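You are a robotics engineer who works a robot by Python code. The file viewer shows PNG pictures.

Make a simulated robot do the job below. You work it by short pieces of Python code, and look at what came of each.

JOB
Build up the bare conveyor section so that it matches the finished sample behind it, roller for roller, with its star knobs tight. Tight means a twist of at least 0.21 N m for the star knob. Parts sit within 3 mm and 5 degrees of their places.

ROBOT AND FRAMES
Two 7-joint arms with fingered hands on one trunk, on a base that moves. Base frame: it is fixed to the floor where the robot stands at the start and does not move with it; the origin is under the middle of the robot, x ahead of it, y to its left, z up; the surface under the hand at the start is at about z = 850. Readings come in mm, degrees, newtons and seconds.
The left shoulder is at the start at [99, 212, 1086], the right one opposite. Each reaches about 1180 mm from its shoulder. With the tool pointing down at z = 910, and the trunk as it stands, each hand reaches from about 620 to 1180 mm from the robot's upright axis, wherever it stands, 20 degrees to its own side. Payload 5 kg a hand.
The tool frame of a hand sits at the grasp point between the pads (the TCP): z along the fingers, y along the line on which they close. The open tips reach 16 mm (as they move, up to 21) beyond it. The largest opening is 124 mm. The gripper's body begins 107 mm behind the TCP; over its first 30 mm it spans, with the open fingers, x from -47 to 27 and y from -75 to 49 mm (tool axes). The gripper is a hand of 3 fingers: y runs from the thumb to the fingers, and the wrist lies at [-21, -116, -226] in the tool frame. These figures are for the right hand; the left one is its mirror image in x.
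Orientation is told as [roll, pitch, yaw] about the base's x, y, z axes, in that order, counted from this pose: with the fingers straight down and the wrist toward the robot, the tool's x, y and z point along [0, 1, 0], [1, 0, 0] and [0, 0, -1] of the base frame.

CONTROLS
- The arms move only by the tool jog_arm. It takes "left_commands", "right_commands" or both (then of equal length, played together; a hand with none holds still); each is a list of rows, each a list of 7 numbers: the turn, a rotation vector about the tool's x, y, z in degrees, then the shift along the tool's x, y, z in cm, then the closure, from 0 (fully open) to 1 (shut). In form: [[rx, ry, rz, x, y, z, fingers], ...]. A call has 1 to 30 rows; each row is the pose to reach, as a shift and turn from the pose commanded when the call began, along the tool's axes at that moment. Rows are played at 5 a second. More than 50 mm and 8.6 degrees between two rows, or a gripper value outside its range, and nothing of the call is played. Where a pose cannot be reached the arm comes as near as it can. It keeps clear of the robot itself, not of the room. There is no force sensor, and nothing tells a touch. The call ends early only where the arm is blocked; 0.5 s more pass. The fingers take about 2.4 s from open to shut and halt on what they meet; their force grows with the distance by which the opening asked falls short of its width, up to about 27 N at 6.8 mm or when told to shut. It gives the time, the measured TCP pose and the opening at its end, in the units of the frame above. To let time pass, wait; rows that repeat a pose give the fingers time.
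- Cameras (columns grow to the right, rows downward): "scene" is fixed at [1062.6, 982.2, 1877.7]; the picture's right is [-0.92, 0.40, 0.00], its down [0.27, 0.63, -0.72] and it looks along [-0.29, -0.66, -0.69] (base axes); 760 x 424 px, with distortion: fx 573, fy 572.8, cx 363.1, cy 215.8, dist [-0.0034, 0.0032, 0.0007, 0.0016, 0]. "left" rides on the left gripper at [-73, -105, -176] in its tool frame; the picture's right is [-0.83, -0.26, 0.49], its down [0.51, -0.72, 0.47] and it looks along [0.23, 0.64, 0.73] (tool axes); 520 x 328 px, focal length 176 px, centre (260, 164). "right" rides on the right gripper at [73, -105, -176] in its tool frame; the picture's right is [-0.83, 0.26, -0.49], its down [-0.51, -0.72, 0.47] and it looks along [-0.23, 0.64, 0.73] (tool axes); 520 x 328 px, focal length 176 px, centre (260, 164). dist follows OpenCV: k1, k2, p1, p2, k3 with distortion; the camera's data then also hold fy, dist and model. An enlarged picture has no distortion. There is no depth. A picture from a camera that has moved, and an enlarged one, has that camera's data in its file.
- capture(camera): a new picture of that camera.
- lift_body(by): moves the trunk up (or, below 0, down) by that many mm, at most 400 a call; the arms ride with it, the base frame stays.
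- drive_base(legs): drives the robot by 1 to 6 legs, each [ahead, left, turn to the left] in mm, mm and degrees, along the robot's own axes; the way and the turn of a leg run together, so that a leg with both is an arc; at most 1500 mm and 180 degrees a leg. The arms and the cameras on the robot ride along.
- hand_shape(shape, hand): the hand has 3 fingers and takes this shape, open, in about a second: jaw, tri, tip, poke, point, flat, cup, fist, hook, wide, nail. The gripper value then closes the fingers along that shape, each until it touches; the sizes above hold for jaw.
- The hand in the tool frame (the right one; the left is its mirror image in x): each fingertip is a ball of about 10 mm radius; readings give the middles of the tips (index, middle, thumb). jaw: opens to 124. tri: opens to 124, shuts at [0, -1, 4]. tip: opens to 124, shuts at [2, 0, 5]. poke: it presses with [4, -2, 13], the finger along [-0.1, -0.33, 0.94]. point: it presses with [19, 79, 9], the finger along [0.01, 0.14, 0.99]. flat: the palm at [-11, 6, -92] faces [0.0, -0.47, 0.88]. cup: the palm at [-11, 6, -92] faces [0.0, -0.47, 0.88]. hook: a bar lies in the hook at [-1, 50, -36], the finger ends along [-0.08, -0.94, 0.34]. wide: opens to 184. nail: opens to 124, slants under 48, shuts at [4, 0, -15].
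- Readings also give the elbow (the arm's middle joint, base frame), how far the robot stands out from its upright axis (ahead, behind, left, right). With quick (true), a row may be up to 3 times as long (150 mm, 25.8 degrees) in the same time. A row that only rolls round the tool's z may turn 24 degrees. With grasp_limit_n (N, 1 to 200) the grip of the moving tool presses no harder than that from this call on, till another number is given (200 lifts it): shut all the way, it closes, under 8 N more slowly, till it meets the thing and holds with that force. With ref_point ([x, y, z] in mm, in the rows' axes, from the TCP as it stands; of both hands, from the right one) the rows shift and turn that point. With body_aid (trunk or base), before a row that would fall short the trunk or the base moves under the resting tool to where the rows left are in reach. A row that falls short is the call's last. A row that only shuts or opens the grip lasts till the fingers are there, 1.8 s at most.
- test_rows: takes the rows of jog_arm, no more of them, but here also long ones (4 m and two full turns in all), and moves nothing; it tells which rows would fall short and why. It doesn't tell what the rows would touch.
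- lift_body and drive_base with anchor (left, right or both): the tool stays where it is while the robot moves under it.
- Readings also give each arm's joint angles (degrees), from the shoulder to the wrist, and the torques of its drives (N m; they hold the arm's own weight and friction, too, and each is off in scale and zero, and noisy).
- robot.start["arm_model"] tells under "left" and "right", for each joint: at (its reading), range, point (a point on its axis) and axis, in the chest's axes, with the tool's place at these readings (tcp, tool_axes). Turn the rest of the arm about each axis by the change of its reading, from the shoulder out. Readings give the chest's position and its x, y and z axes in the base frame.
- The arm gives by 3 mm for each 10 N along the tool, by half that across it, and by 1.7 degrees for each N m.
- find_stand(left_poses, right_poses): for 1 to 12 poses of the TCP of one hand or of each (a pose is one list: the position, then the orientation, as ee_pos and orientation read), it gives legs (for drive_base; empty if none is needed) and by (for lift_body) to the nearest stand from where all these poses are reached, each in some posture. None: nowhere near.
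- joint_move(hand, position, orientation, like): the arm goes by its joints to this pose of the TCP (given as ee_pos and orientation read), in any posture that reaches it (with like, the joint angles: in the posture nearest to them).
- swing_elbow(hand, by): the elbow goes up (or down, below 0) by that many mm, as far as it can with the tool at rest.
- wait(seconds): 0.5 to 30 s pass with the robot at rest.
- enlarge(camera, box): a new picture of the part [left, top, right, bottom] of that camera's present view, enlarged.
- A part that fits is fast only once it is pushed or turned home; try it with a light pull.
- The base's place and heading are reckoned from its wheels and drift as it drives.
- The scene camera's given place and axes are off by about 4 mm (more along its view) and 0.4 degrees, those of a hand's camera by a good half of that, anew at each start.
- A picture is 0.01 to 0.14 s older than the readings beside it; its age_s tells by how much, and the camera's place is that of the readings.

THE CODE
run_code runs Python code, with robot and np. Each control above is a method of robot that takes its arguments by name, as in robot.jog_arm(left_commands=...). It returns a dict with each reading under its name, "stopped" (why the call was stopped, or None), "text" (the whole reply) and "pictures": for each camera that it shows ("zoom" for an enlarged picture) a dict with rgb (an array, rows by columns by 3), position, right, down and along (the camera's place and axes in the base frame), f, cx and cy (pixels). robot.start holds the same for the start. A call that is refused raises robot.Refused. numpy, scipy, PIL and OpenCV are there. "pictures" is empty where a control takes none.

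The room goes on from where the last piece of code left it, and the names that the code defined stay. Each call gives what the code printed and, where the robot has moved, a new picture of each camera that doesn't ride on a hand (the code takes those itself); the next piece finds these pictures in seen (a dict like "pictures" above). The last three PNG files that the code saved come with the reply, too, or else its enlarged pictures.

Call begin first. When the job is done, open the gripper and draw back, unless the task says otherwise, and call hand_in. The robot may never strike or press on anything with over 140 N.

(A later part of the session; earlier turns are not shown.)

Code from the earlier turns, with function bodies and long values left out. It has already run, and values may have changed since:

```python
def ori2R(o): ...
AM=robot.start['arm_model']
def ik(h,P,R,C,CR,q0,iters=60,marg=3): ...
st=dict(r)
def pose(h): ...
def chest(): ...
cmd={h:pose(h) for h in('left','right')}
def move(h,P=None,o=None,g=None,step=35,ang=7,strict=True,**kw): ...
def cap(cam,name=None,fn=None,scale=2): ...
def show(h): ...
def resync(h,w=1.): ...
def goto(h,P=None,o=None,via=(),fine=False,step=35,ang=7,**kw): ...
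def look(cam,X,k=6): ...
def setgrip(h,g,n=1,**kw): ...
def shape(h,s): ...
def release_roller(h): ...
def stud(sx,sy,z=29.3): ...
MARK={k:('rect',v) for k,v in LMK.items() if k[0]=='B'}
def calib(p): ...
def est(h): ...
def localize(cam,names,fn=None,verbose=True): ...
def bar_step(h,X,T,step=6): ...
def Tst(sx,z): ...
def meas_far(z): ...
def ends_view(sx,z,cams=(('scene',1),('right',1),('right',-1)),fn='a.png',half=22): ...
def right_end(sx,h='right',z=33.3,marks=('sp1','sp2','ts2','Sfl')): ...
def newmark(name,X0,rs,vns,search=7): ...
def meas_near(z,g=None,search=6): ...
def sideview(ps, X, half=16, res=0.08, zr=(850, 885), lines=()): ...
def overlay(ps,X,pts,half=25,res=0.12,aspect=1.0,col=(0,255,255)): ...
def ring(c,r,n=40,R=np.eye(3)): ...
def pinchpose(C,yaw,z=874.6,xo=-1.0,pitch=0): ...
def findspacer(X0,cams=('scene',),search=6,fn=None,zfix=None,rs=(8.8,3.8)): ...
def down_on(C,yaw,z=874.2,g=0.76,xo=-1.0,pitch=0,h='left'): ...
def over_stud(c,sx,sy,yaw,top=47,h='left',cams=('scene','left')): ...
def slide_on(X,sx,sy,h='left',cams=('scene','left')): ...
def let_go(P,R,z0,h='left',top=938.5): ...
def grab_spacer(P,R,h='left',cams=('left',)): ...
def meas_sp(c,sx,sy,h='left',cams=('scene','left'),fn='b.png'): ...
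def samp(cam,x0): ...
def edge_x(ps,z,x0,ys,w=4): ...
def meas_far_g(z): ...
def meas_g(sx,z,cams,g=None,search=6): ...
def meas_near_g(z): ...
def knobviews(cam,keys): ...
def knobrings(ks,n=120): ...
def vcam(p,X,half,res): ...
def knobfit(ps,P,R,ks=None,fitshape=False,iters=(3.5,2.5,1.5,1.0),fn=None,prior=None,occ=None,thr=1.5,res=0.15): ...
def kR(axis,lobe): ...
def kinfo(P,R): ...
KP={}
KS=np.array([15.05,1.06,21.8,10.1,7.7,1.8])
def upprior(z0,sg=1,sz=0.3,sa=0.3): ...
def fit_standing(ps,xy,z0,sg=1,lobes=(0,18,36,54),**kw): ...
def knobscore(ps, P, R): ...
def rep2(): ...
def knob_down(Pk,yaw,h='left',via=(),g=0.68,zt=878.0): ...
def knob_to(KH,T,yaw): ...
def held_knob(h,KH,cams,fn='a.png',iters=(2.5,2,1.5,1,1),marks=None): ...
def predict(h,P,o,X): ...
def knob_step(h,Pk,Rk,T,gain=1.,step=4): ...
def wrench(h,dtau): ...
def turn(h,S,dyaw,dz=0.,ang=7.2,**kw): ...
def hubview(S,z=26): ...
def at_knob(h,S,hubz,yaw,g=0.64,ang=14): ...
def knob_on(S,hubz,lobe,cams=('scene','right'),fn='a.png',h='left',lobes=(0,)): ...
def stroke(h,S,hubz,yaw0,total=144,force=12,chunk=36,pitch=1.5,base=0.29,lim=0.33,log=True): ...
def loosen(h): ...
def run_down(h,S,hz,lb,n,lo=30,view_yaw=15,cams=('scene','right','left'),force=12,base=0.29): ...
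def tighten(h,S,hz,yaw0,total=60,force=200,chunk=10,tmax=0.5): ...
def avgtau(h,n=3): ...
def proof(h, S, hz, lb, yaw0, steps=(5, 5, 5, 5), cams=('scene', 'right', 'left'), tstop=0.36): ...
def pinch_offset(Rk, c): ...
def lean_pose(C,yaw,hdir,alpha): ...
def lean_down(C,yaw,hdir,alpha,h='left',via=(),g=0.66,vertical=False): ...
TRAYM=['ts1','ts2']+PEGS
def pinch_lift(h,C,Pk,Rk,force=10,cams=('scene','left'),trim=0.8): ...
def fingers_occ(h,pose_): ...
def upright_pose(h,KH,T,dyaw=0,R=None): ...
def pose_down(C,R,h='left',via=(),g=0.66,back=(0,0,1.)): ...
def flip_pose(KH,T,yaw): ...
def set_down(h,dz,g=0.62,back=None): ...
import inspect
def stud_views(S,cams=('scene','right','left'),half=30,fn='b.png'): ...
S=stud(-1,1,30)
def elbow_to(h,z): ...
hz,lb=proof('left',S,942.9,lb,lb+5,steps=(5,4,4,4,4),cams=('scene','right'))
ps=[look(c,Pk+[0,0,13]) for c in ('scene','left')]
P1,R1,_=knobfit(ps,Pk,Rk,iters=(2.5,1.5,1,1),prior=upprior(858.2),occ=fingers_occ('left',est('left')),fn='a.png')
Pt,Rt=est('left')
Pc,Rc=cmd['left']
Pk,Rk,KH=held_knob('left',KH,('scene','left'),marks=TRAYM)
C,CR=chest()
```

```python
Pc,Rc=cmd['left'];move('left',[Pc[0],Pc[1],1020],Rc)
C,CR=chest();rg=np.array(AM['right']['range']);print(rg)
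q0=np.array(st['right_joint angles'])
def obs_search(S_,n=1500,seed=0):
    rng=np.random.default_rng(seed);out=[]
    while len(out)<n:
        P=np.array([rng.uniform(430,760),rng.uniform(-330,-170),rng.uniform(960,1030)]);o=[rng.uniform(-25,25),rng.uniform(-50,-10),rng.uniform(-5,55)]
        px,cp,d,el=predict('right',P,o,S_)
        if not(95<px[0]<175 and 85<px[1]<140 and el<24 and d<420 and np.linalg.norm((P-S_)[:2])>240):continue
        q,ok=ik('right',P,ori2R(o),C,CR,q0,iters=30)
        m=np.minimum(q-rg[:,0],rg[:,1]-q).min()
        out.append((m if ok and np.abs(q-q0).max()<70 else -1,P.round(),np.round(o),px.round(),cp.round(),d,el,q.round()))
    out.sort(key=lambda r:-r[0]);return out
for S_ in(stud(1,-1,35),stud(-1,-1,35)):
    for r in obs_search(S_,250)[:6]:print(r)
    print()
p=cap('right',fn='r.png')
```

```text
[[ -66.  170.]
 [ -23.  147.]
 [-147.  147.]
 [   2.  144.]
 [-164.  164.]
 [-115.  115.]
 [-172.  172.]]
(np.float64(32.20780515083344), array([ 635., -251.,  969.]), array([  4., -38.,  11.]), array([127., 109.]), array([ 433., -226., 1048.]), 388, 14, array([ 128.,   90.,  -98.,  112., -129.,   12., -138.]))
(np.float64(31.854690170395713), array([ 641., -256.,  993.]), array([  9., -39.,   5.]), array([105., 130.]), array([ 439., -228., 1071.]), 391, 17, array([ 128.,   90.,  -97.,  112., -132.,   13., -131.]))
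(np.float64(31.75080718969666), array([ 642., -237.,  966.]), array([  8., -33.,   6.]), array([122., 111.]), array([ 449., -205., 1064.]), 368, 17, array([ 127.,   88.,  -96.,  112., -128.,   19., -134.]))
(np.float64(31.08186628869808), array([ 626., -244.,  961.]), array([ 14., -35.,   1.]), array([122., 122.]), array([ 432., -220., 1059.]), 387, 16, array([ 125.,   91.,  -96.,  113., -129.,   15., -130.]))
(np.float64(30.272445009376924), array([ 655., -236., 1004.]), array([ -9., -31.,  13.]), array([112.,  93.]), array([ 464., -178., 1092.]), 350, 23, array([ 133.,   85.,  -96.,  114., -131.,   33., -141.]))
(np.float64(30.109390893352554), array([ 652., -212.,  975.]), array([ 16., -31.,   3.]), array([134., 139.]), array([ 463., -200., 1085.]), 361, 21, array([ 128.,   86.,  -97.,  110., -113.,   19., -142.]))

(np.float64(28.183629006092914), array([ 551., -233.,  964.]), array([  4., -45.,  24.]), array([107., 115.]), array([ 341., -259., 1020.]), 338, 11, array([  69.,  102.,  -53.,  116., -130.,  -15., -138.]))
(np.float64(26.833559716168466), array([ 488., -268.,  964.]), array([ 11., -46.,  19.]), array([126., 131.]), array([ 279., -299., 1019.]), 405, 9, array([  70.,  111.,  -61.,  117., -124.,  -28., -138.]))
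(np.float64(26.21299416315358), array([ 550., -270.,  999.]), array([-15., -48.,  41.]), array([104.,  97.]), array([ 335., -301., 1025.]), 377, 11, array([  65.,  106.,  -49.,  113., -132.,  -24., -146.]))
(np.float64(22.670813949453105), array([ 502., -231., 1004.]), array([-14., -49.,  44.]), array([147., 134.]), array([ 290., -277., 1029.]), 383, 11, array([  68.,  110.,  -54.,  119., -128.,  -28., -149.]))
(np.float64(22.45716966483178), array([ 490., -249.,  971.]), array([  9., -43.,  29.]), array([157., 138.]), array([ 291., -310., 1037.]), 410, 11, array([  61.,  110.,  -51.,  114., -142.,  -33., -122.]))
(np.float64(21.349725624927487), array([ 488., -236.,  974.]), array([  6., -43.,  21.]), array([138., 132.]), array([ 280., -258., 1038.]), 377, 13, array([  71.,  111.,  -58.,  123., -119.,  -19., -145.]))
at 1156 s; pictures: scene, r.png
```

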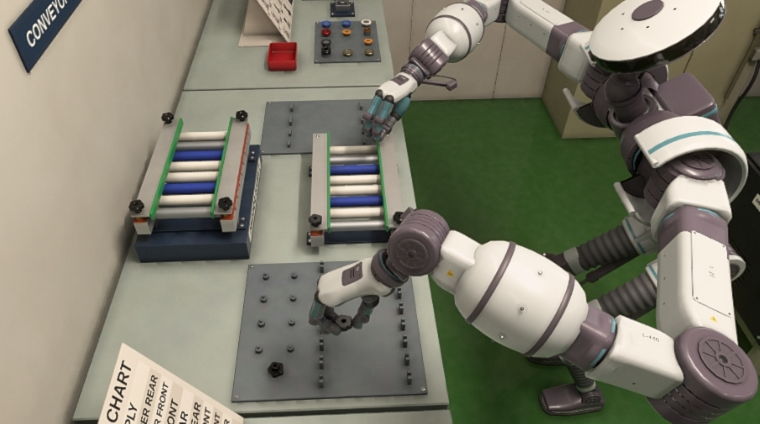

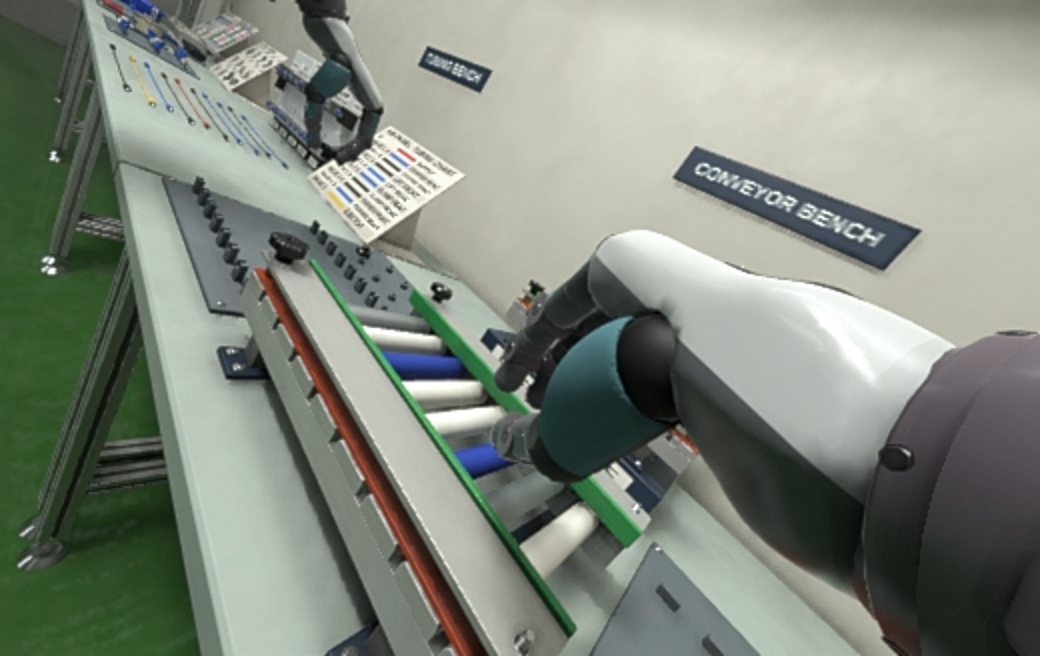

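```python
Po,oo=[645,-245,995],[4,-36,14]
print(predict('right',Po,oo,stud(1,-1,35)))
goto('right',Po,oo,via=[([580,40,1040],[0,-30,35]),([630,-150,1030],[2,-33,20])]);show('right')
P,R=knob_to(KH,stud(1,-1,42),30)
goto('left',P,R,via=[([660,400,1030],[0,0,10]),([P[0],P[1],1020],R)],fine=True);show('left');show('right')
MK=['ts1','ts2','rs1','rs2','rs3','pn0','pf0','pn1','pf1','Snr']
localize('right',MK,fn='c.png');localize('left',MK)
Pk,Rk,KH=held_knob('left',KH,('scene','right','left'),marks=MK);print(stud(1,-1), Pk-stud(1,-1))
stud_views(stud(1,-1,38),half=35)
```

```text
(array([130.05, 123.63]), array([ 445.03, -231.23, 1081.79]), 392, 19)
right P [ 647.05 -241.56  998.5 ] ori [  4.1 -36.1  14.1] gap 12.1 q [123.8, 88.4, -90.1, 108.9, -100.8, 16.2, -165.6] elbow [   9.57 -457.45 1119.2 ] t 1158.6
left P [715.71  19.05 979.6 ] ori [-0.7 -1.9 30.2] gap 22.8 q [125.3, -3.1, -80.1, 70.3, 48.0, -105.1, 94.8] elbow [ 438.27  384.07 1128.2 ] t 1165.1
right P [ 646.34 -242.8   997.4 ] ori [  4.2 -36.   14.2] gap 12.1 q [123.9, 88.3, -90.0, 108.9, -100.8, 16.4, -165.6] elbow [  13.17 -456.5  1115.8 ] t 1165.1
loc right [-0.01  0.11  0.08  0.01 -0.01  0.01] {'rs3': 0.02}
loc left [-0.18  0.15 -0.11  0.01  0.02  0.01] {'rs3': 0.03}
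hub [719.19  19.46 960.84] tilt [-1.58  0.16] in tool [-0.94  3.91 19.17] [0.22 0.54]
[719.13  19.05 949.29] [ 0.06  0.41 11.54]
at 1165 s; pictures: scene, c.png, a.png, b.png
```

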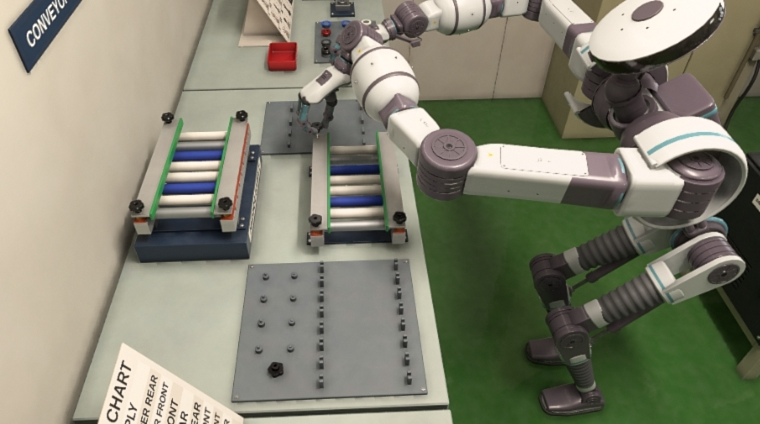

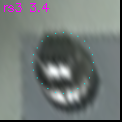

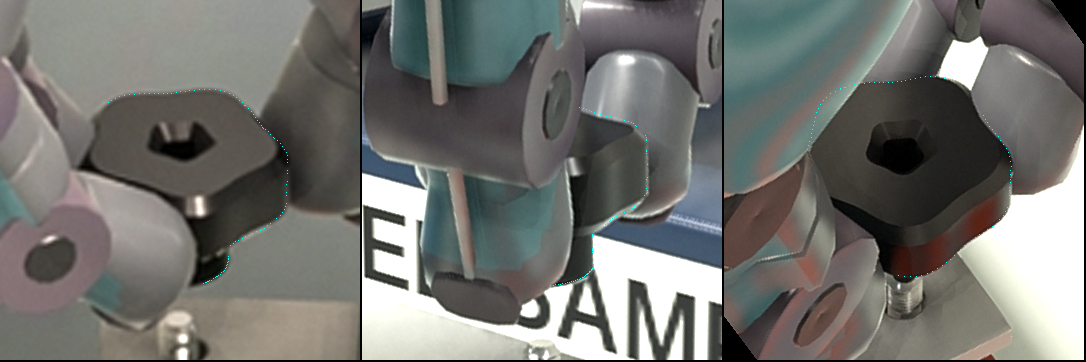

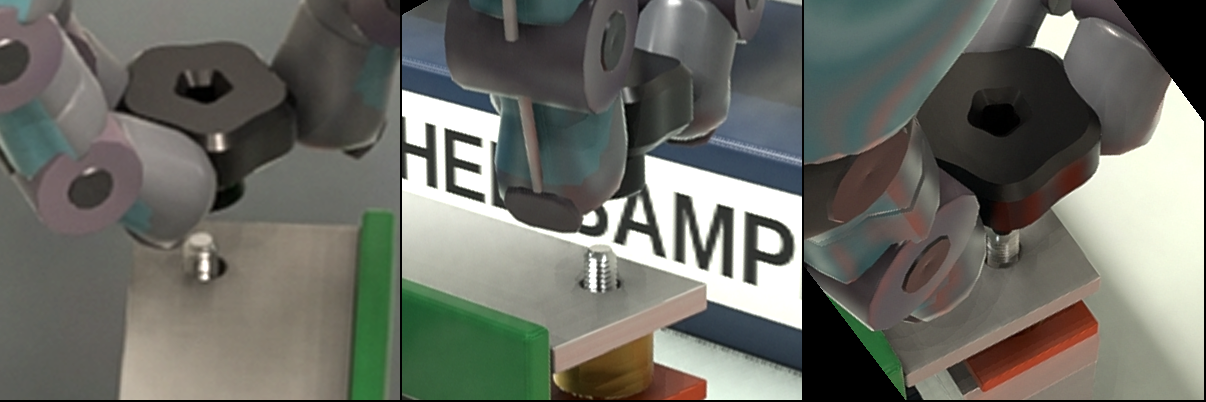

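```python
S=stud(1,-1,30)
turn('left',S,-35,0)
MK=['ts1','ts2','rs1','rs2','rs3','Snr']
Pk,Rk,KH=held_knob('left',KH,('scene','right','left'),marks=MK+['Sfr']);print(Pk-stud(1,-1))
knob_step('left',Pk,Rk,stud(1,-1,31.3),0.6)
Pk,Rk,KH=held_knob('left',KH,('scene','right','left'),marks=MK);print(Pk-stud(1,-1))
stud_views(stud(1,-1,33));show('left')
```

```text
hub [719.62  19.59 961.32] tilt [-0.75  0.52] in tool [-0.94  3.53 18.8 ] [-0.24  1.03]
[ 0.5   0.54 12.02]
hub [718.78  18.83 950.36] tilt [0.8  0.62] in tool [-1.17  3.02 18.5 ] [-0.19  1.97]
[-0.35 -0.22  1.07]
left P [716.11  20.81 968.2 ] ori [-0.9 -1.2 -4.9] gap 22.7 q [124.5, 6.4, -81.3, 80.1, 53.3, -83.3, 68.4] elbow [ 440.88  461.55 1126.1 ] t 1167.6
at 1168 s; pictures: scene, a.png, b.png
```

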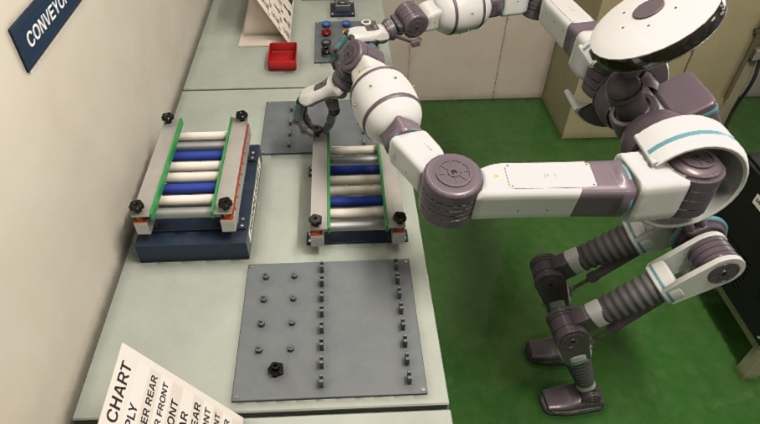

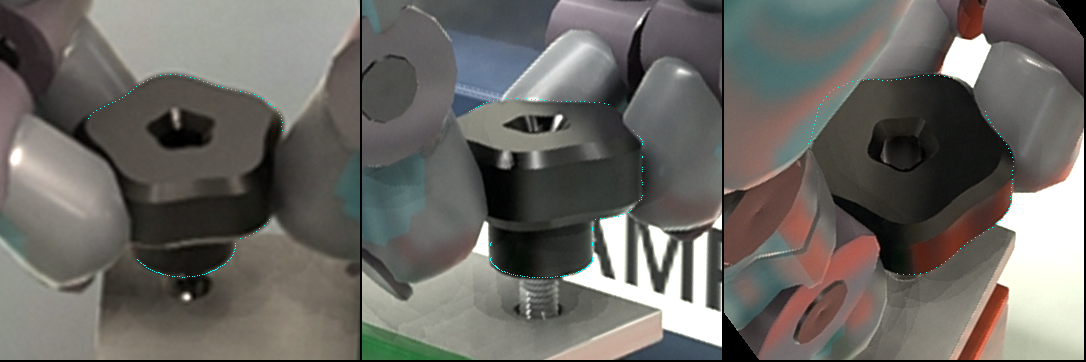

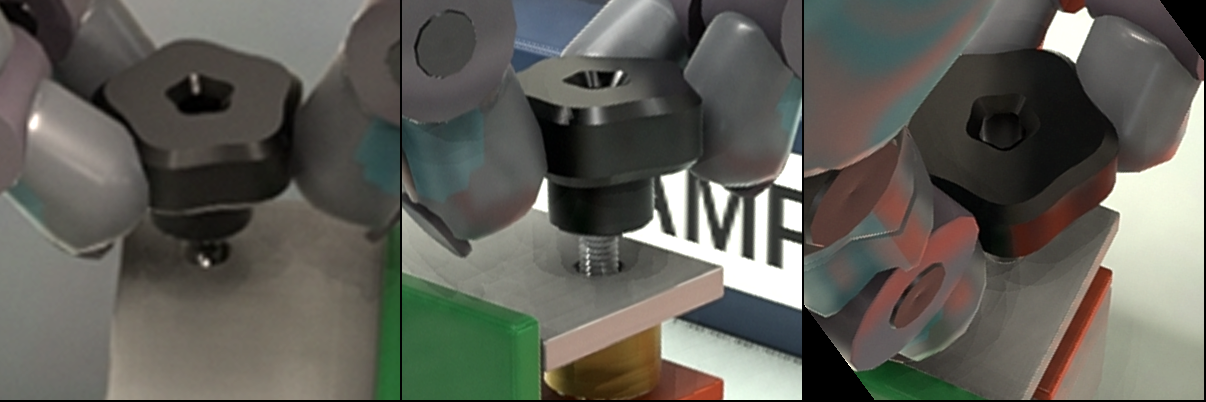

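```python
e=Pk-stud(1,-1);t0=avgtau('left',2)
Pc,Rc=cmd['left'];move('left',Pc+[-0.7*e[0],-0.7*e[1],-e[2]-2.4],Rc,step=2)
print('force',wrench('left',avgtau('left',2)-t0))
Pk,Rk,KH=held_knob('left',KH,('scene','right','left'),marks=MK,fn='b.png');e=Pk-stud(1,-1);print(e)
if np.linalg.norm(e[:2])<0.8 and e[2]<-1.5:
    turn('left',S,35,-0.3)
    for d in(72,63):
        turn('left',S,-d,-0.4);show('left');print(st['left_joint torques'],st['left_fingertips'])
        Pk,Rk,KH=held_knob('left',KH,('scene','right','left'),marks=MK);print(Pk-stud(1,-1))
```

```text
force [ 0.7  -0.23 -1.11 -0.01  0.05 -0.05]
hub [718.63  19.01 946.81] tilt [1.69 0.48] in tool [-1.26  2.67 19.01] [-0.31  2.78]
[-0.49 -0.04 -2.49]
left P [719.45  26.06 964.8 ] ori [ -0.5  -1.6 -41.8] gap 22.4 q [123.2, 11.6, -79.5, 78.4, 70.3, -64.7, 27.1] elbow [ 434.83  507.43 1116.6 ] t 1173.1
[44.19, -5.39, 19.48, 4.54, 1.11, 1.46, 0.41] [[-11.7, 22.9, 5.4], [12.4, 17.3, 4.4], [-0.7, -21.1, 3.3]]
hub [718.14  19.11 946.45] tilt [ 0.49 -0.13] in tool [-4.48  2.03 19.79] [-0.31  2.  ]
[-0.99  0.06 -2.84]
left P [724.72  22.08 964.5 ] ori [  -0.2   -1.8 -104.8] gap 22.4 q [120.8, -0.3, -67.6, 46.5, 104.9, -83.4, -59.1] elbow [ 437.11  408.58 1096.2 ] t 1175.4
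[46.17, -1.16, 12.85, 6.08, 1.77, -2.46, 0.72] [[-11.7, 22.9, 5.4], [11.8, 18.5, 3.9], [1.4, -21.0, 2.1]]
hub [719.52  19.35 946.54] tilt [-0.7  -0.17] in tool [-3.17  2.58 18.47] [-0.79  2.12]
[ 0.39  0.3  -2.75]
at 1175 s; pictures: scene, b.png, a.png
```

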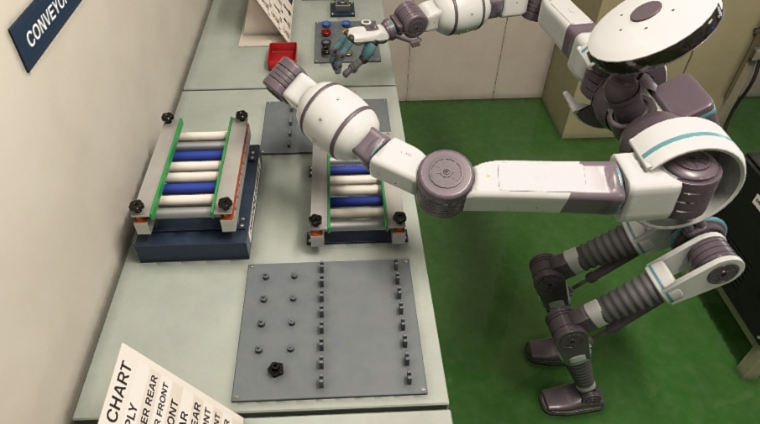

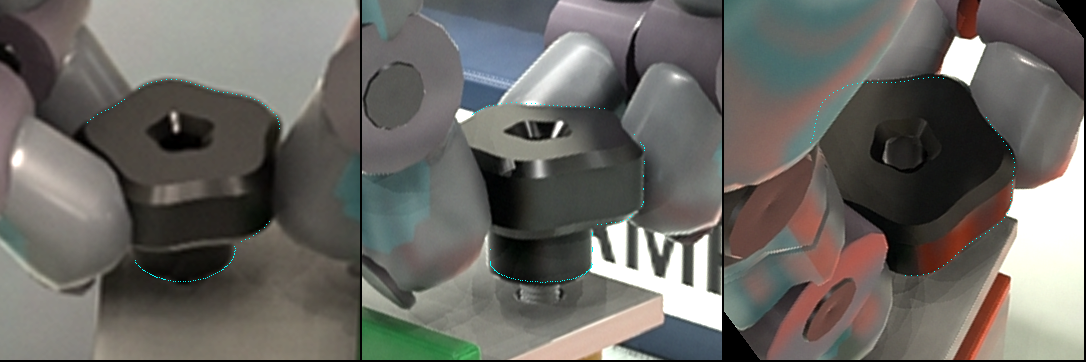

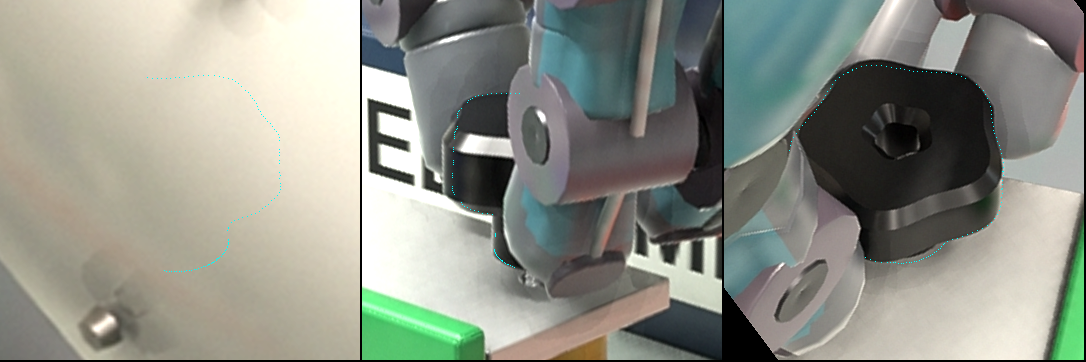

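```python
t0=avgtau('left',2);Pc,Rc=cmd['left'];Pc=Pc.copy();print(Pc,pose('left')[0])
move('left',Pc+[0,0,3.5],Rc,step=2,tol=10);print(pose('left')[0],'force',wrench('left',avgtau('left',2)-t0))
Pk,Rk,KH=held_knob('left',KH,('right','left'),marks=MK);print(Pk-stud(1,-1))
move('left',Pc+[0,0,1],Rc,step=2,tol=10)
```

```text
[720.94  22.67 965.24] [724.72  22.08 964.5 ]
[724.81  22.12 964.8 ] force [ 1.24  0.05  3.34 -0.01 -0.02  0.02]
hub [719.3   19.85 947.33] tilt [-0.2  -0.25] in tool [-3.46  2.31 18.13] [-0.36  1.83]
[ 0.18  0.8  -1.97]
at 1177 s; pictures: scene, a.png
```

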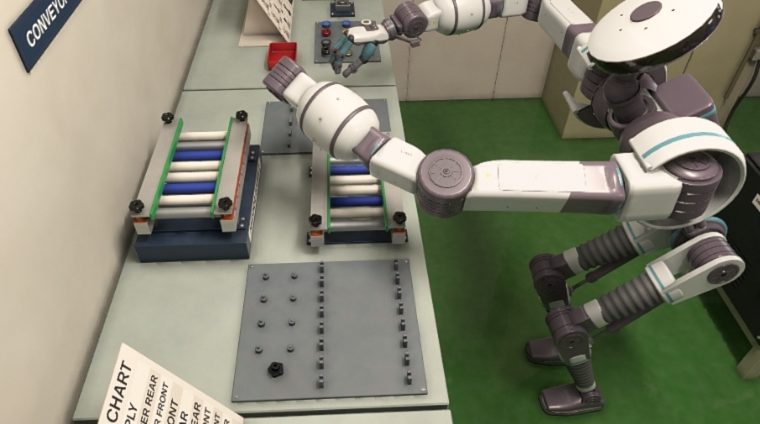

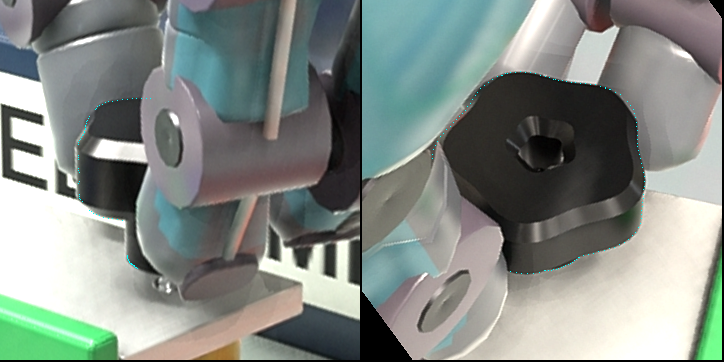

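```python
t0=avgtau('left',2);print(cmd['left'][0],pose('left')[0])
move('left',Pc+[0,0,6],Rc,step=2,tol=10);print(pose('left')[0],'force',wrench('left',avgtau('left',2)-t0))
Pk,Rk,KH=held_knob('left',KH,('right','left'),marks=MK);print(Pk-stud(1,-1))
stud_views(stud(1,-1,30),('right','left'))
```

```text
[720.94  22.67 966.24] [724.78  22.21 964.7 ]
[722.9   20.96 965.9 ] force [ 1.54 -0.08  6.38 -0.03 -0.01  0.06]
hub [718.14  19.16 946.69] tilt [ 2.26 -0.09] in tool [-4.19  3.34 19.53] [1.96 0.96]
[-0.98  0.11 -2.61]
at 1179 s; pictures: scene, a.png, b.png
```

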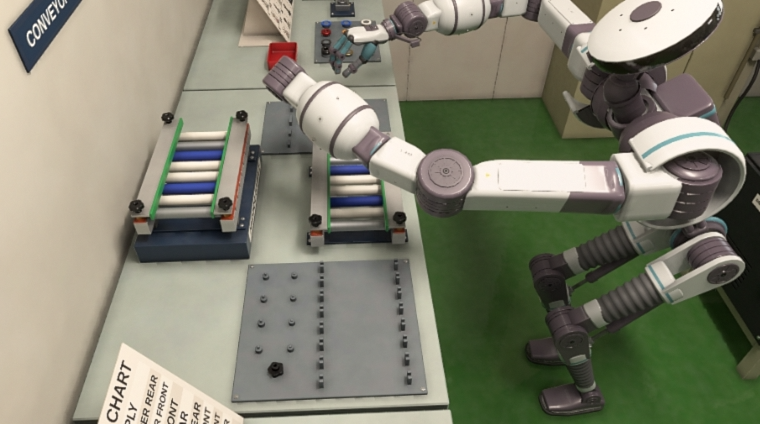

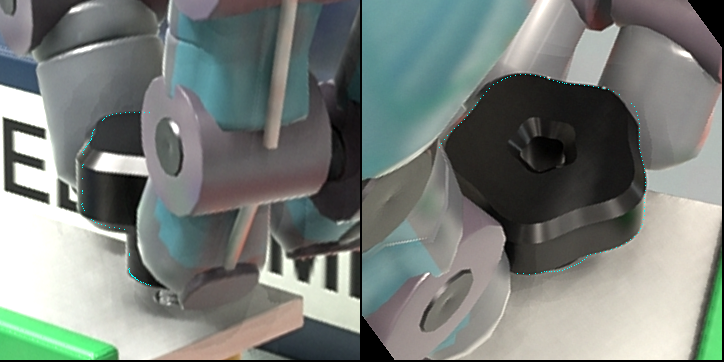

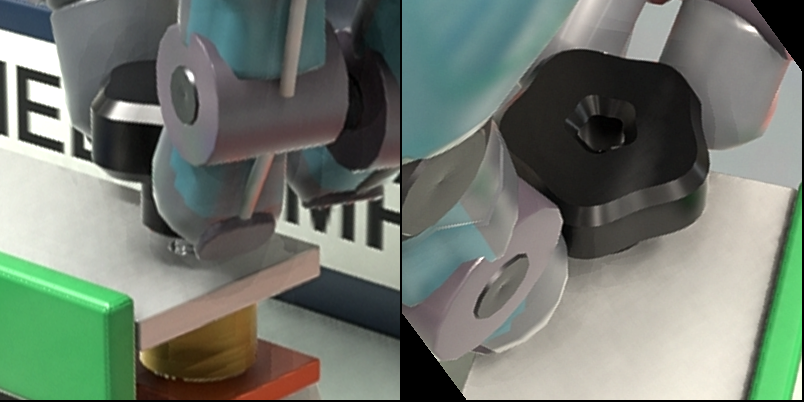

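```python
move('left',Pc+[0,0,2],Rc,step=2,tol=10)
loosen('left');show('left');print(cmd['left'][0])
at_knob('left',S,946.9,-5);show('left')
hz,lb=knob_on(S,946.8,-105%72,('scene','right','left'),lobes=(0,18,36,54));print(chest()[0])
```

```text
left P [721.29  23.77 965.1 ] ori [  -0.4   -1.6 -105. ] gap 45.1 q [120.8, -0.4, -67.3, 46.4, 104.8, -84.0, -59.0] elbow [ 438.91  410.88 1096.7 ] t 1181.8
[720.94  22.67 967.24]
left P [718.52  19.27 968.3 ] ori [ 0.   0.2 -5.1] gap 45.0 q [129.2, 5.9, -86.9, 78.0, 59.7, -80.3, 68.9] elbow [ 436.2   459.22 1158.7 ] t 1185.2
knob hub [ -0.08   0.42 946.89] lobe 85.9 score 1.37
[ -56.19  232.61 1128.8 ]
at 1185 s; pictures: scene, a.png
```

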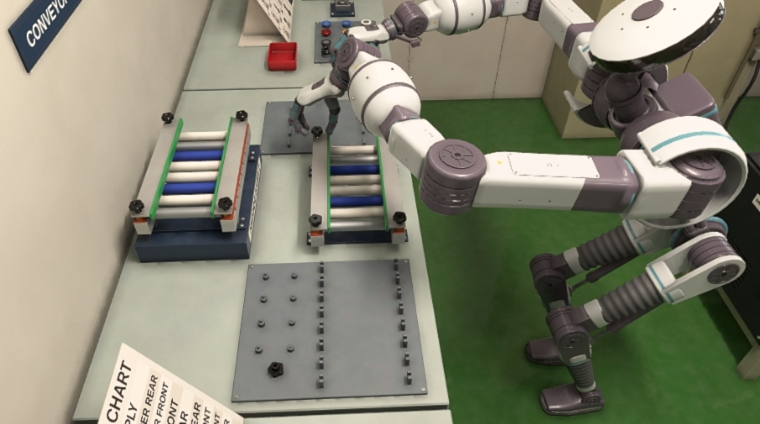

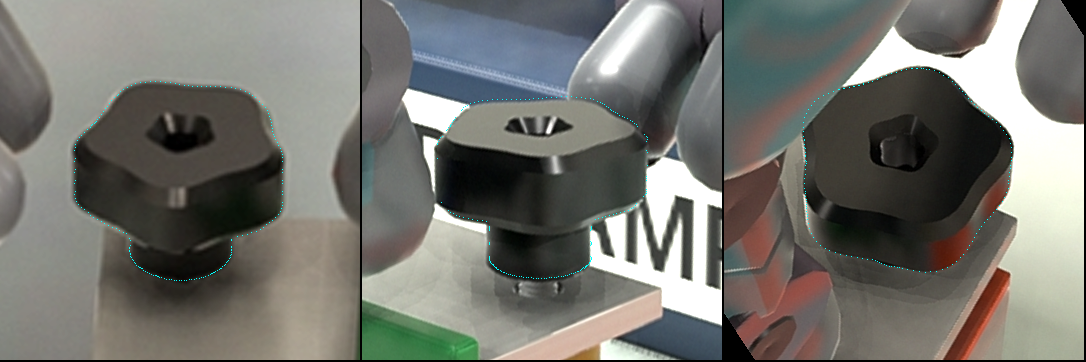

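```python
d,hit=stroke('left',S,hz,lb%72,total=108,pitch=1.0);show('left');print(cmd['left'][0])
loosen('left');at_knob('left',S,hz-0.3,-5)
hz,lb=knob_on(S,hz-0.3,(lb-108)%72,('scene','right','left'),lobes=(0,18,-18));print(lb%72)
if 30<lb%72<68:
    hz,lb,hit=run_down('left',S,hz,lb%72,2,lo=0,view_yaw=-5);show('left')
```

```text
['0.30', '36: t7 0.14 lag -0.3 gap 23.6', '72: t7 0.13 lag 0.2 gap 23.3', '108: t7 0.30 lag -0.1 gap 22.7'] [[-12.8, 21.0, 5.0], [12.4, 20.0, 5.0], [-0.6, -23.2, 2.8]]
left P [719.9   20.98 968.6 ] ori [  0.2  -0.1 -94.2] gap 22.7 q [121.4, 3.2, -70.7, 54.5, 102.1, -76.7, -45.3] elbow [ 441.33  435.81 1101.9 ] t 1193.1
[719.24  20.55 968.89]
knob hub [ -0.36   0.03 945.96] lobe 52.1 score 1.37
52.06118372323487
['0.26', '36: t7 0.40 lag 0.2 gap 24.5', '72: t7 0.31 lag 0.0 gap 24.2', '108: t7 0.24 lag 0.0 gap 23.8', '144: t7 0.36 lag 0.1 gap 24.2'] [[-12.3, 21.0, 4.1], [13.3, 21.1, 5.1], [0.5, -22.8, 3.0]]
knob hub [ -0.31  -0.05 945.67] lobe 56.0 score 1.39
['0.32', '36: t7 0.29 lag -0.2 gap 21.9', '72: t7 0.28 lag -0.1 gap 21.6', '108: t7 0.09 lag -0.1 gap 21.0', '144: t7 0.08 lag -0.2 gap 21.1'] [[-13.4, 19.1, 5.2], [11.9, 20.7, 5.2], [-0.7, -22.9, 3.5]]
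knob hub [ -0.06  -0.01 945.45] lobe 56.1 score 1.32
left P [718.   19.5 966.3] ori [ 0.   0.2 -4.9] gap 44.3 q [132.0, 5.9, -91.3, 78.1, 62.9, -77.4, 70.8] elbow [ 435.1   461.26 1181.5 ] t 1230.9
at 1231 s; pictures: scene, a.png
```

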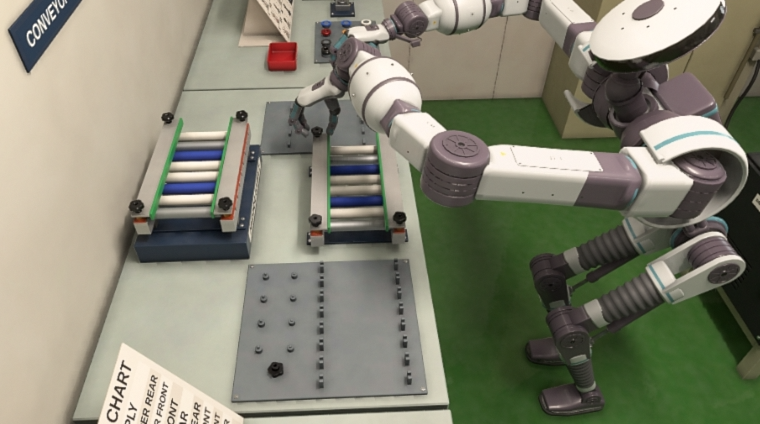

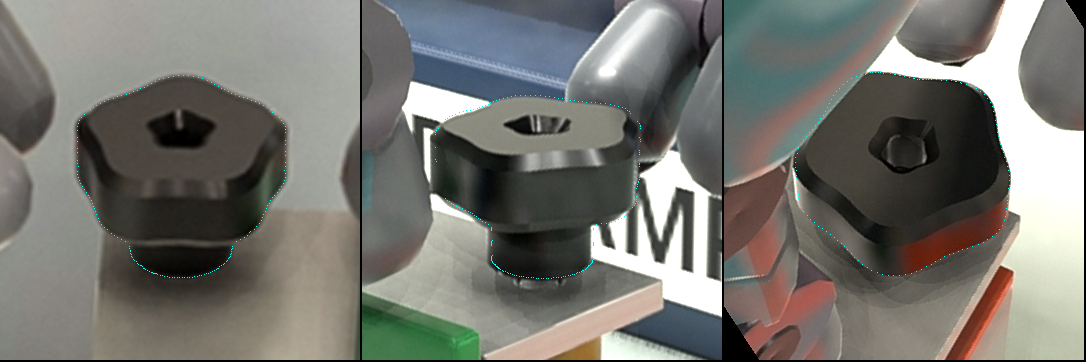

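```python
def run2(h,S,hz,lb,n,view_yaw=-5,ymax=66,yend=-97,cams=('scene','right','left'),base=0.29):
    for i in range(n):
        y0=(lb-(ymax-72))%72+(ymax-72);tot=min(144,y0-yend);tot=int(tot//4*4)
        if y0>58 and tot==144: tot=152
        d,hit=stroke(h,S,hz,y0,total=tot,chunk=tot//4,pitch=1.0,base=base)
        loosen(h);at_knob(h,S,hz-0.3,view_yaw)
        l0=(lb-d)%72;h0=hz;hz,lb=knob_on(S,hz-0.3,l0,cams,h=h,lobes=(0,20,-20));lb%=72
        sl=(lb-l0+36)%72-36;print('   start',round(y0),'turn',d,'slip %.1f'%sl)
        if hit or abs(sl)>8:return hz,lb,True
    return hz,lb,False
hz,lb,hit=run2('left',S,hz,lb,7);show('left');print(hz,lb,hit)
```

```text
['0.34', '36: t7 0.27 lag -0.1 gap 24.4', '72: t7 0.41 lag -0.2 gap 24.4', '108: t7 0.24 lag 0.0 gap 23.0', '144: t7 0.21 lag -0.2 gap 23.3'] [[-13.1, 20.2, 5.5], [13.0, 22.2, 4.1], [0.1, -21.8, 2.8]]
knob hub [ -0.16   0.15 945.23] lobe 57.9 score 1.36
   start 56 turn 144 slip 1.8
['0.31', '36: t7 0.22 lag 0.2 gap 23.7', '72: t7 0.08 lag -0.2 gap 22.2', '108: t7 0.32 lag 0.3 gap 22.1', '144: t7 0.00 lag -0.1 gap 22.1'] [[-13.1, 19.5, 4.8], [12.4, 20.6, 5.7], [-0.9, -23.0, 3.5]]
knob hub [ -0.35  -0.14 944.45] lobe 62.5 score 1.28
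   start 58 turn 144 slip 4.6
['0.30', '38: t7 0.38 lag 0.0 gap 23.2', '76: t7 0.31 lag 0.0 gap 24.7', '114: t7 0.41 lag 0.0 gap 24.3', '152: t7 0.35 lag -0.2 gap 23.1'] [[-12.1, 21.3, 4.3], [12.2, 21.3, 5.3], [-0.4, -23.7, 2.3]]
knob hub [ -0.23   0.14 944.35] lobe 54.4 score 1.39
   start 62 turn 152 slip -0.0
['0.23', '36: t7 0.11 lag -0.4 gap 20.6', '72: t7 0.19 lag -0.5 gap 20.6', '108: t7 0.09 lag -0.3 gap 21.6', '144: t7 0.22 lag -0.4 gap 21.6'] [[-13.3, 20.1, 4.9], [12.6, 20.6, 5.5], [0.1, -22.6, 3.1]]
knob hub [ -0.23   0.01 943.89] lobe 55.0 score 1.42
   start 54 turn 144 slip 0.6
['0.28', '36: t7 0.27 lag -0.1 gap 25.0', '72: t7 0.40 lag -0.1 gap 24.1', '108: t7 0.12 lag -0.1 gap 23.7', '144: t7 0.13 lag -0.2 gap 23.7'] [[-11.3, 19.6, 4.9], [12.2, 21.4, 4.4], [1.3, -23.3, 3.1]]
knob hub [ -0.18   0.09 943.5 ] lobe 56.4 score 1.37
   start 55 turn 144 slip 1.4
['0.31', '36: t7 0.26 lag -0.3 gap 22.3', '72: t7 0.29 lag -0.0 gap 21.2', '108: t7 0.25 lag 0.1 gap 22.6', '144: t7 0.06 lag -0.4 gap 21.2'] [[-12.7, 19.9, 5.8], [12.0, 20.0, 5.4], [-0.3, -23.0, 4.8]]
knob hub [ -0.06  -0.1  943.05] lobe 58.4 score 1.34
   start 56 turn 144 slip 1.9
['0.31', '38: t7 0.26 lag -0.1 gap 23.4', '76: t7 0.24 lag -0.3 gap 21.2', '114: t7 0.22 lag -0.1 gap 22.4', '152: t7 0.40 lag 0.1 gap 22.2'] [[-13.2, 20.9, 4.5], [13.5, 19.6, 3.9], [-1.1, -21.2, 2.7]]
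knob hub [ -0.14  -0.05 942.82] lobe 62.1 score 1.24
   start 58 turn 152 slip 11.8
left P [718.92  18.78 964.  ] ori [ 0.  -0.1 -5. ] gap 45.2 q [134.9, 5.7, -95.3, 78.2, 65.8, -74.6, 72.3] elbow [ 433.16  457.95 1201.1 ] t 1342.7
942.8218146616806 62.136806782549314 True
at 1343 s; pictures: scene, a.png
```

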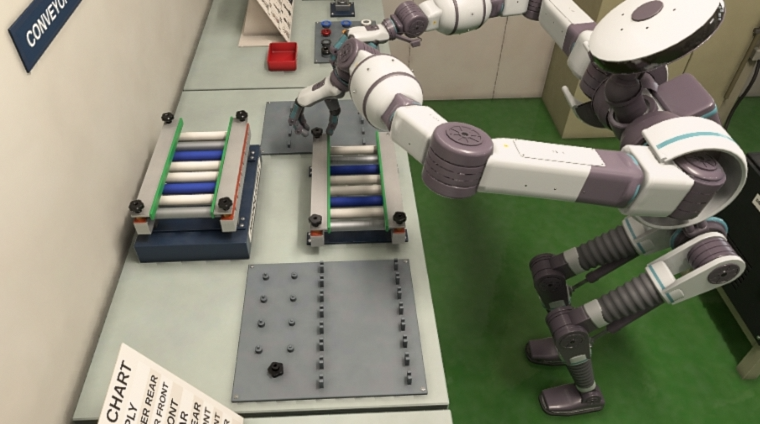

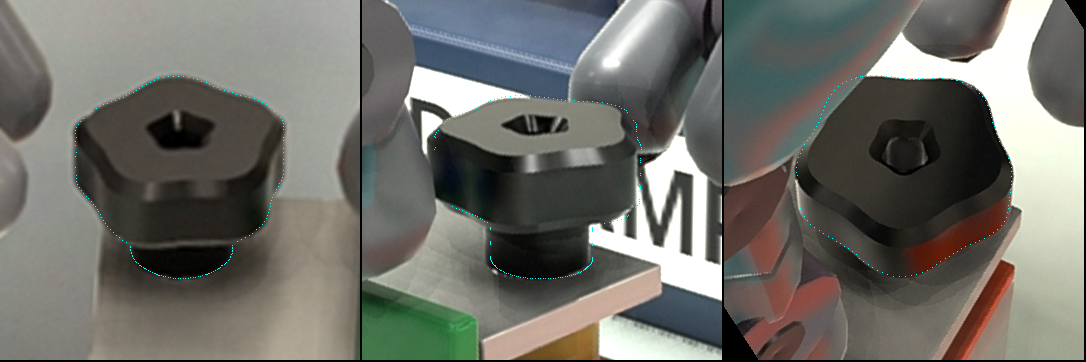

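```python
tighten('left',S,hz,lb)
at_knob('left',S,hz,-5)
l0=lb;hz,lb=knob_on(S,hz,lb,('scene','right','left'),lobes=(0,-18,-36,-54));print(l0,lb)
```

```text
free [44.19  2.87 13.74 -2.37 -1.28 -0.38  0.22] closed [45.14, 3.96, 13.87, -3.11, -1.51, -0.43, 0.3] 24.0
10 [-1.76, 0.17, 0.28] lag 0.2 23.4 [-12.5  20.   12.8  17.8  -3.6 -22.1]
20 [-1.91, 0.54, 0.24] lag 0.2 22.1 [-12.5  20.   12.8  19.3  -3.6 -22.1]
30 [-1.6, 0.21, 0.11] lag 0.3 22.2 [-12.9  20.5  12.8  19.3  -2.3 -22. ]
40 [-1.35, 0.35, 0.11] lag 0.2 21.7 [-12.9  20.5  12.8  19.3  -1.6 -22.4]
50 [-1.58, 0.02, 0.0] lag 0.4 22.0 [-12.9  20.5  12.8  19.3  -0.7 -22.1]
60 [-1.52, 0.14, -0.01] lag 0.4 22.0 [-13.2  21.   12.8  19.3  -0.7 -22.1]
[array([44.77,  2.8 , 19.3 , -1.94, -1.52,  0.14, -0.01])] [array([44.19,  1.14, 19.03, -1.92, -1.26,  0.45,  0.28]), array([44.46,  1.11, 19.06, -1.68, -1.27,  0.47,  0.26]), array([44.34,  1.4 , 19.15, -1.8 , -1.25,  0.47,  0.3 ])]
wrench [-0.11  2.2   1.08 -0.01 -0.02 -0.27]
knob hub [ -0.42   0.24 942.9 ] lobe 81.3 score 1.39
62.136806782549314 81.32045485149371
at 1357 s; pictures: scene, a.png
```

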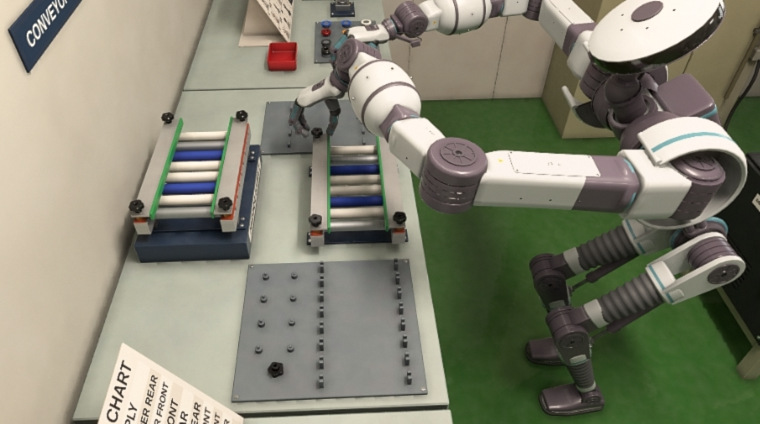

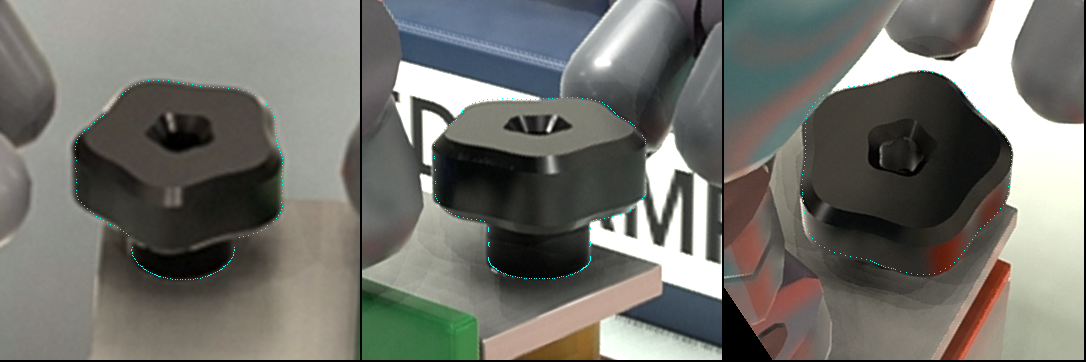

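```python
lb%=72
hz,lb=proof('left',S,942.9,lb,lb+5,steps=(5,4,4,4,4,4,4),cams=('scene','right'));print(hz,lb)
```

```text
turned 0 force [ 0.22 -0.31  0.89] twist -0.03 knob hub [ -0.34   0.32 942.96] lobe 6.7 score 0.61
turned 5 force [ 0.39 -2.37 -0.14] twist 0.08 knob hub [ -0.15   0.48 943.24] lobe 7.7 score 0.61
turned 9 force [ 0.57 -1.59  0.53] twist 0.13 knob hub [ -0.32   0.29 942.93] lobe 4.7 score 0.58
turned 13 force [ 1.29 -1.34  0.89] twist 0.28 knob hub [ -0.09  -0.1  942.77] lobe 5.7 score 0.60
turned 17 force [ 0.97  0.17 -0.5 ] twist 0.31 knob hub [ -0.33   0.08 942.78] lobe 2.8 score 0.68
turned 21 force [ 0.12 -0.15 -0.18] twist 0.36 knob hub [ -0.35   0.11 942.82] lobe 0.7 score 0.65
turned 25 force [0.14 0.13 0.16] twist 0.32 knob hub [ -0.3    0.01 942.76] lobe -7.5 score 0.65
turned 29 force [ 0.27 -0.51  0.73] twist 0.38 knob hub [ -0.34   0.08 942.86] lobe -11.6 score 0.65
knob hub [ -0.33   0.07 942.72] lobe -8.5 score 0.85
942.7210620296535 -8.485508012309234
at 1383 s; pictures: scene, a.png
```

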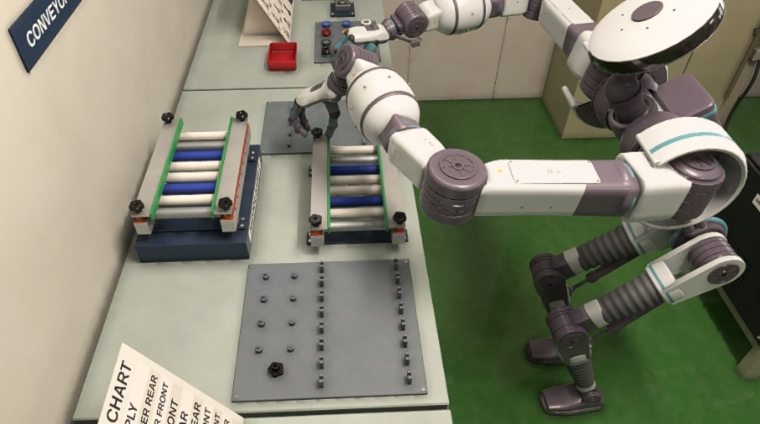

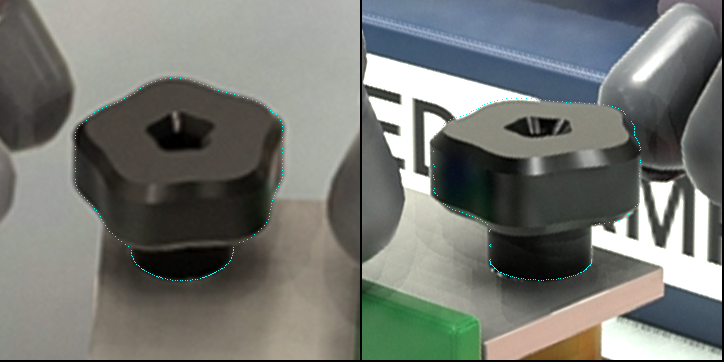

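```python
Pc,Rc=cmd['left'];resync('left');move('left',[Pc[0],Pc[1],1035],Rc)
goto('left',[720,660,1000],[0,0,20],via=[([690,400,1035],[0,0,0])]);show('left')
shape('left','tip');setgrip('left',0.66,1);show('left');print(st['left_fingertips'])
print(KS);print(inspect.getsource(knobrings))
localize('left',TRAYM)
Pk,Rk=KP['K4']
ps=[look(c,Pk+[0,0,-13]) for c in ('scene','left')]
P1,R1,_=knobfit(ps,Pk,Rk,iters=(2.5,1.5,1,1),prior=upprior(880.2),occ=fingers_occ('left',est('left')),fn='a.png');kinfo(P1,R1)
p=cap('left',fn='l.png')
```

```text
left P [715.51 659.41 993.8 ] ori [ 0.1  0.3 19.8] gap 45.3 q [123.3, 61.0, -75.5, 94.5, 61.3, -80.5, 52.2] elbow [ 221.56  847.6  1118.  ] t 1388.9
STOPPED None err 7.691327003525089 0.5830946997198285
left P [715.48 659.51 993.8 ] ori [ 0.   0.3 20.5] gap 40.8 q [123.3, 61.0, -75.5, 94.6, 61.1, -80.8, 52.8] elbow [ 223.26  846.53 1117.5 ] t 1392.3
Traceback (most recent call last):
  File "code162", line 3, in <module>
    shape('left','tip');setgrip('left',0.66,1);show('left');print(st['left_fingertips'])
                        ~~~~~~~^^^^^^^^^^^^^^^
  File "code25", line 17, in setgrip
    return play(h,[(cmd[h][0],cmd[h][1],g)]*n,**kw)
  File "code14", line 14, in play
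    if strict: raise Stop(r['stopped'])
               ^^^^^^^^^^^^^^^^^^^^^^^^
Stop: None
at 1392 s; pictures: scene
```

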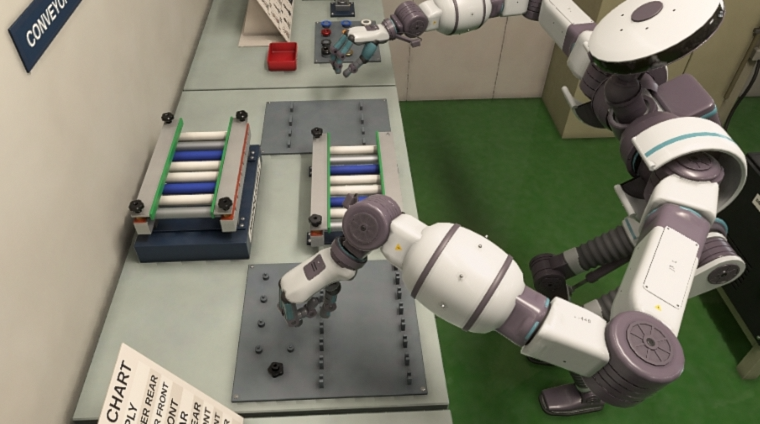

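```python
resync('left');print(st['left_fingertips'],st['left_finger_gap'])
print(KS)
localize('left',TRAYM)
Pk,Rk=KP['K4']
ps=[look(c,Pk+[0,0,-13]) for c in ('scene','left')]
P1,R1,_=knobfit(ps,Pk,Rk,iters=(2.5,1.5,1,1),prior=upprior(880.2),occ=fingers_occ('left',est('left')),fn='a.png');kinfo(P1,R1)
p=cap('left',fn='l.png')
```

```text
[[-0.3, 28.2, 4.7], [13.4, -3.7, -57.2], [-0.3, -31.1, 2.9]] 40.8
[15.05  1.06 21.8  10.1   7.7   1.8 ]
loc left [-0.1  -0.4  -0.02 -0.03  0.01 -0.03] {'ts2': 0.06, 'pn0': 0.07, 'pn1': 0.09, 'pn2': 0.11, 'pn3': 0.07, 'pf0': 0.06, 'pf1': 0.14, 'pf2': 0.13, 'pf3': 0.06}
hub end [791.16 690.17 880.12] head mid [791.18 690.16 864.12] axis az -11.6 el -89.9 lobe az 6.3
at 1392 s; pictures: a.png, l.png
```

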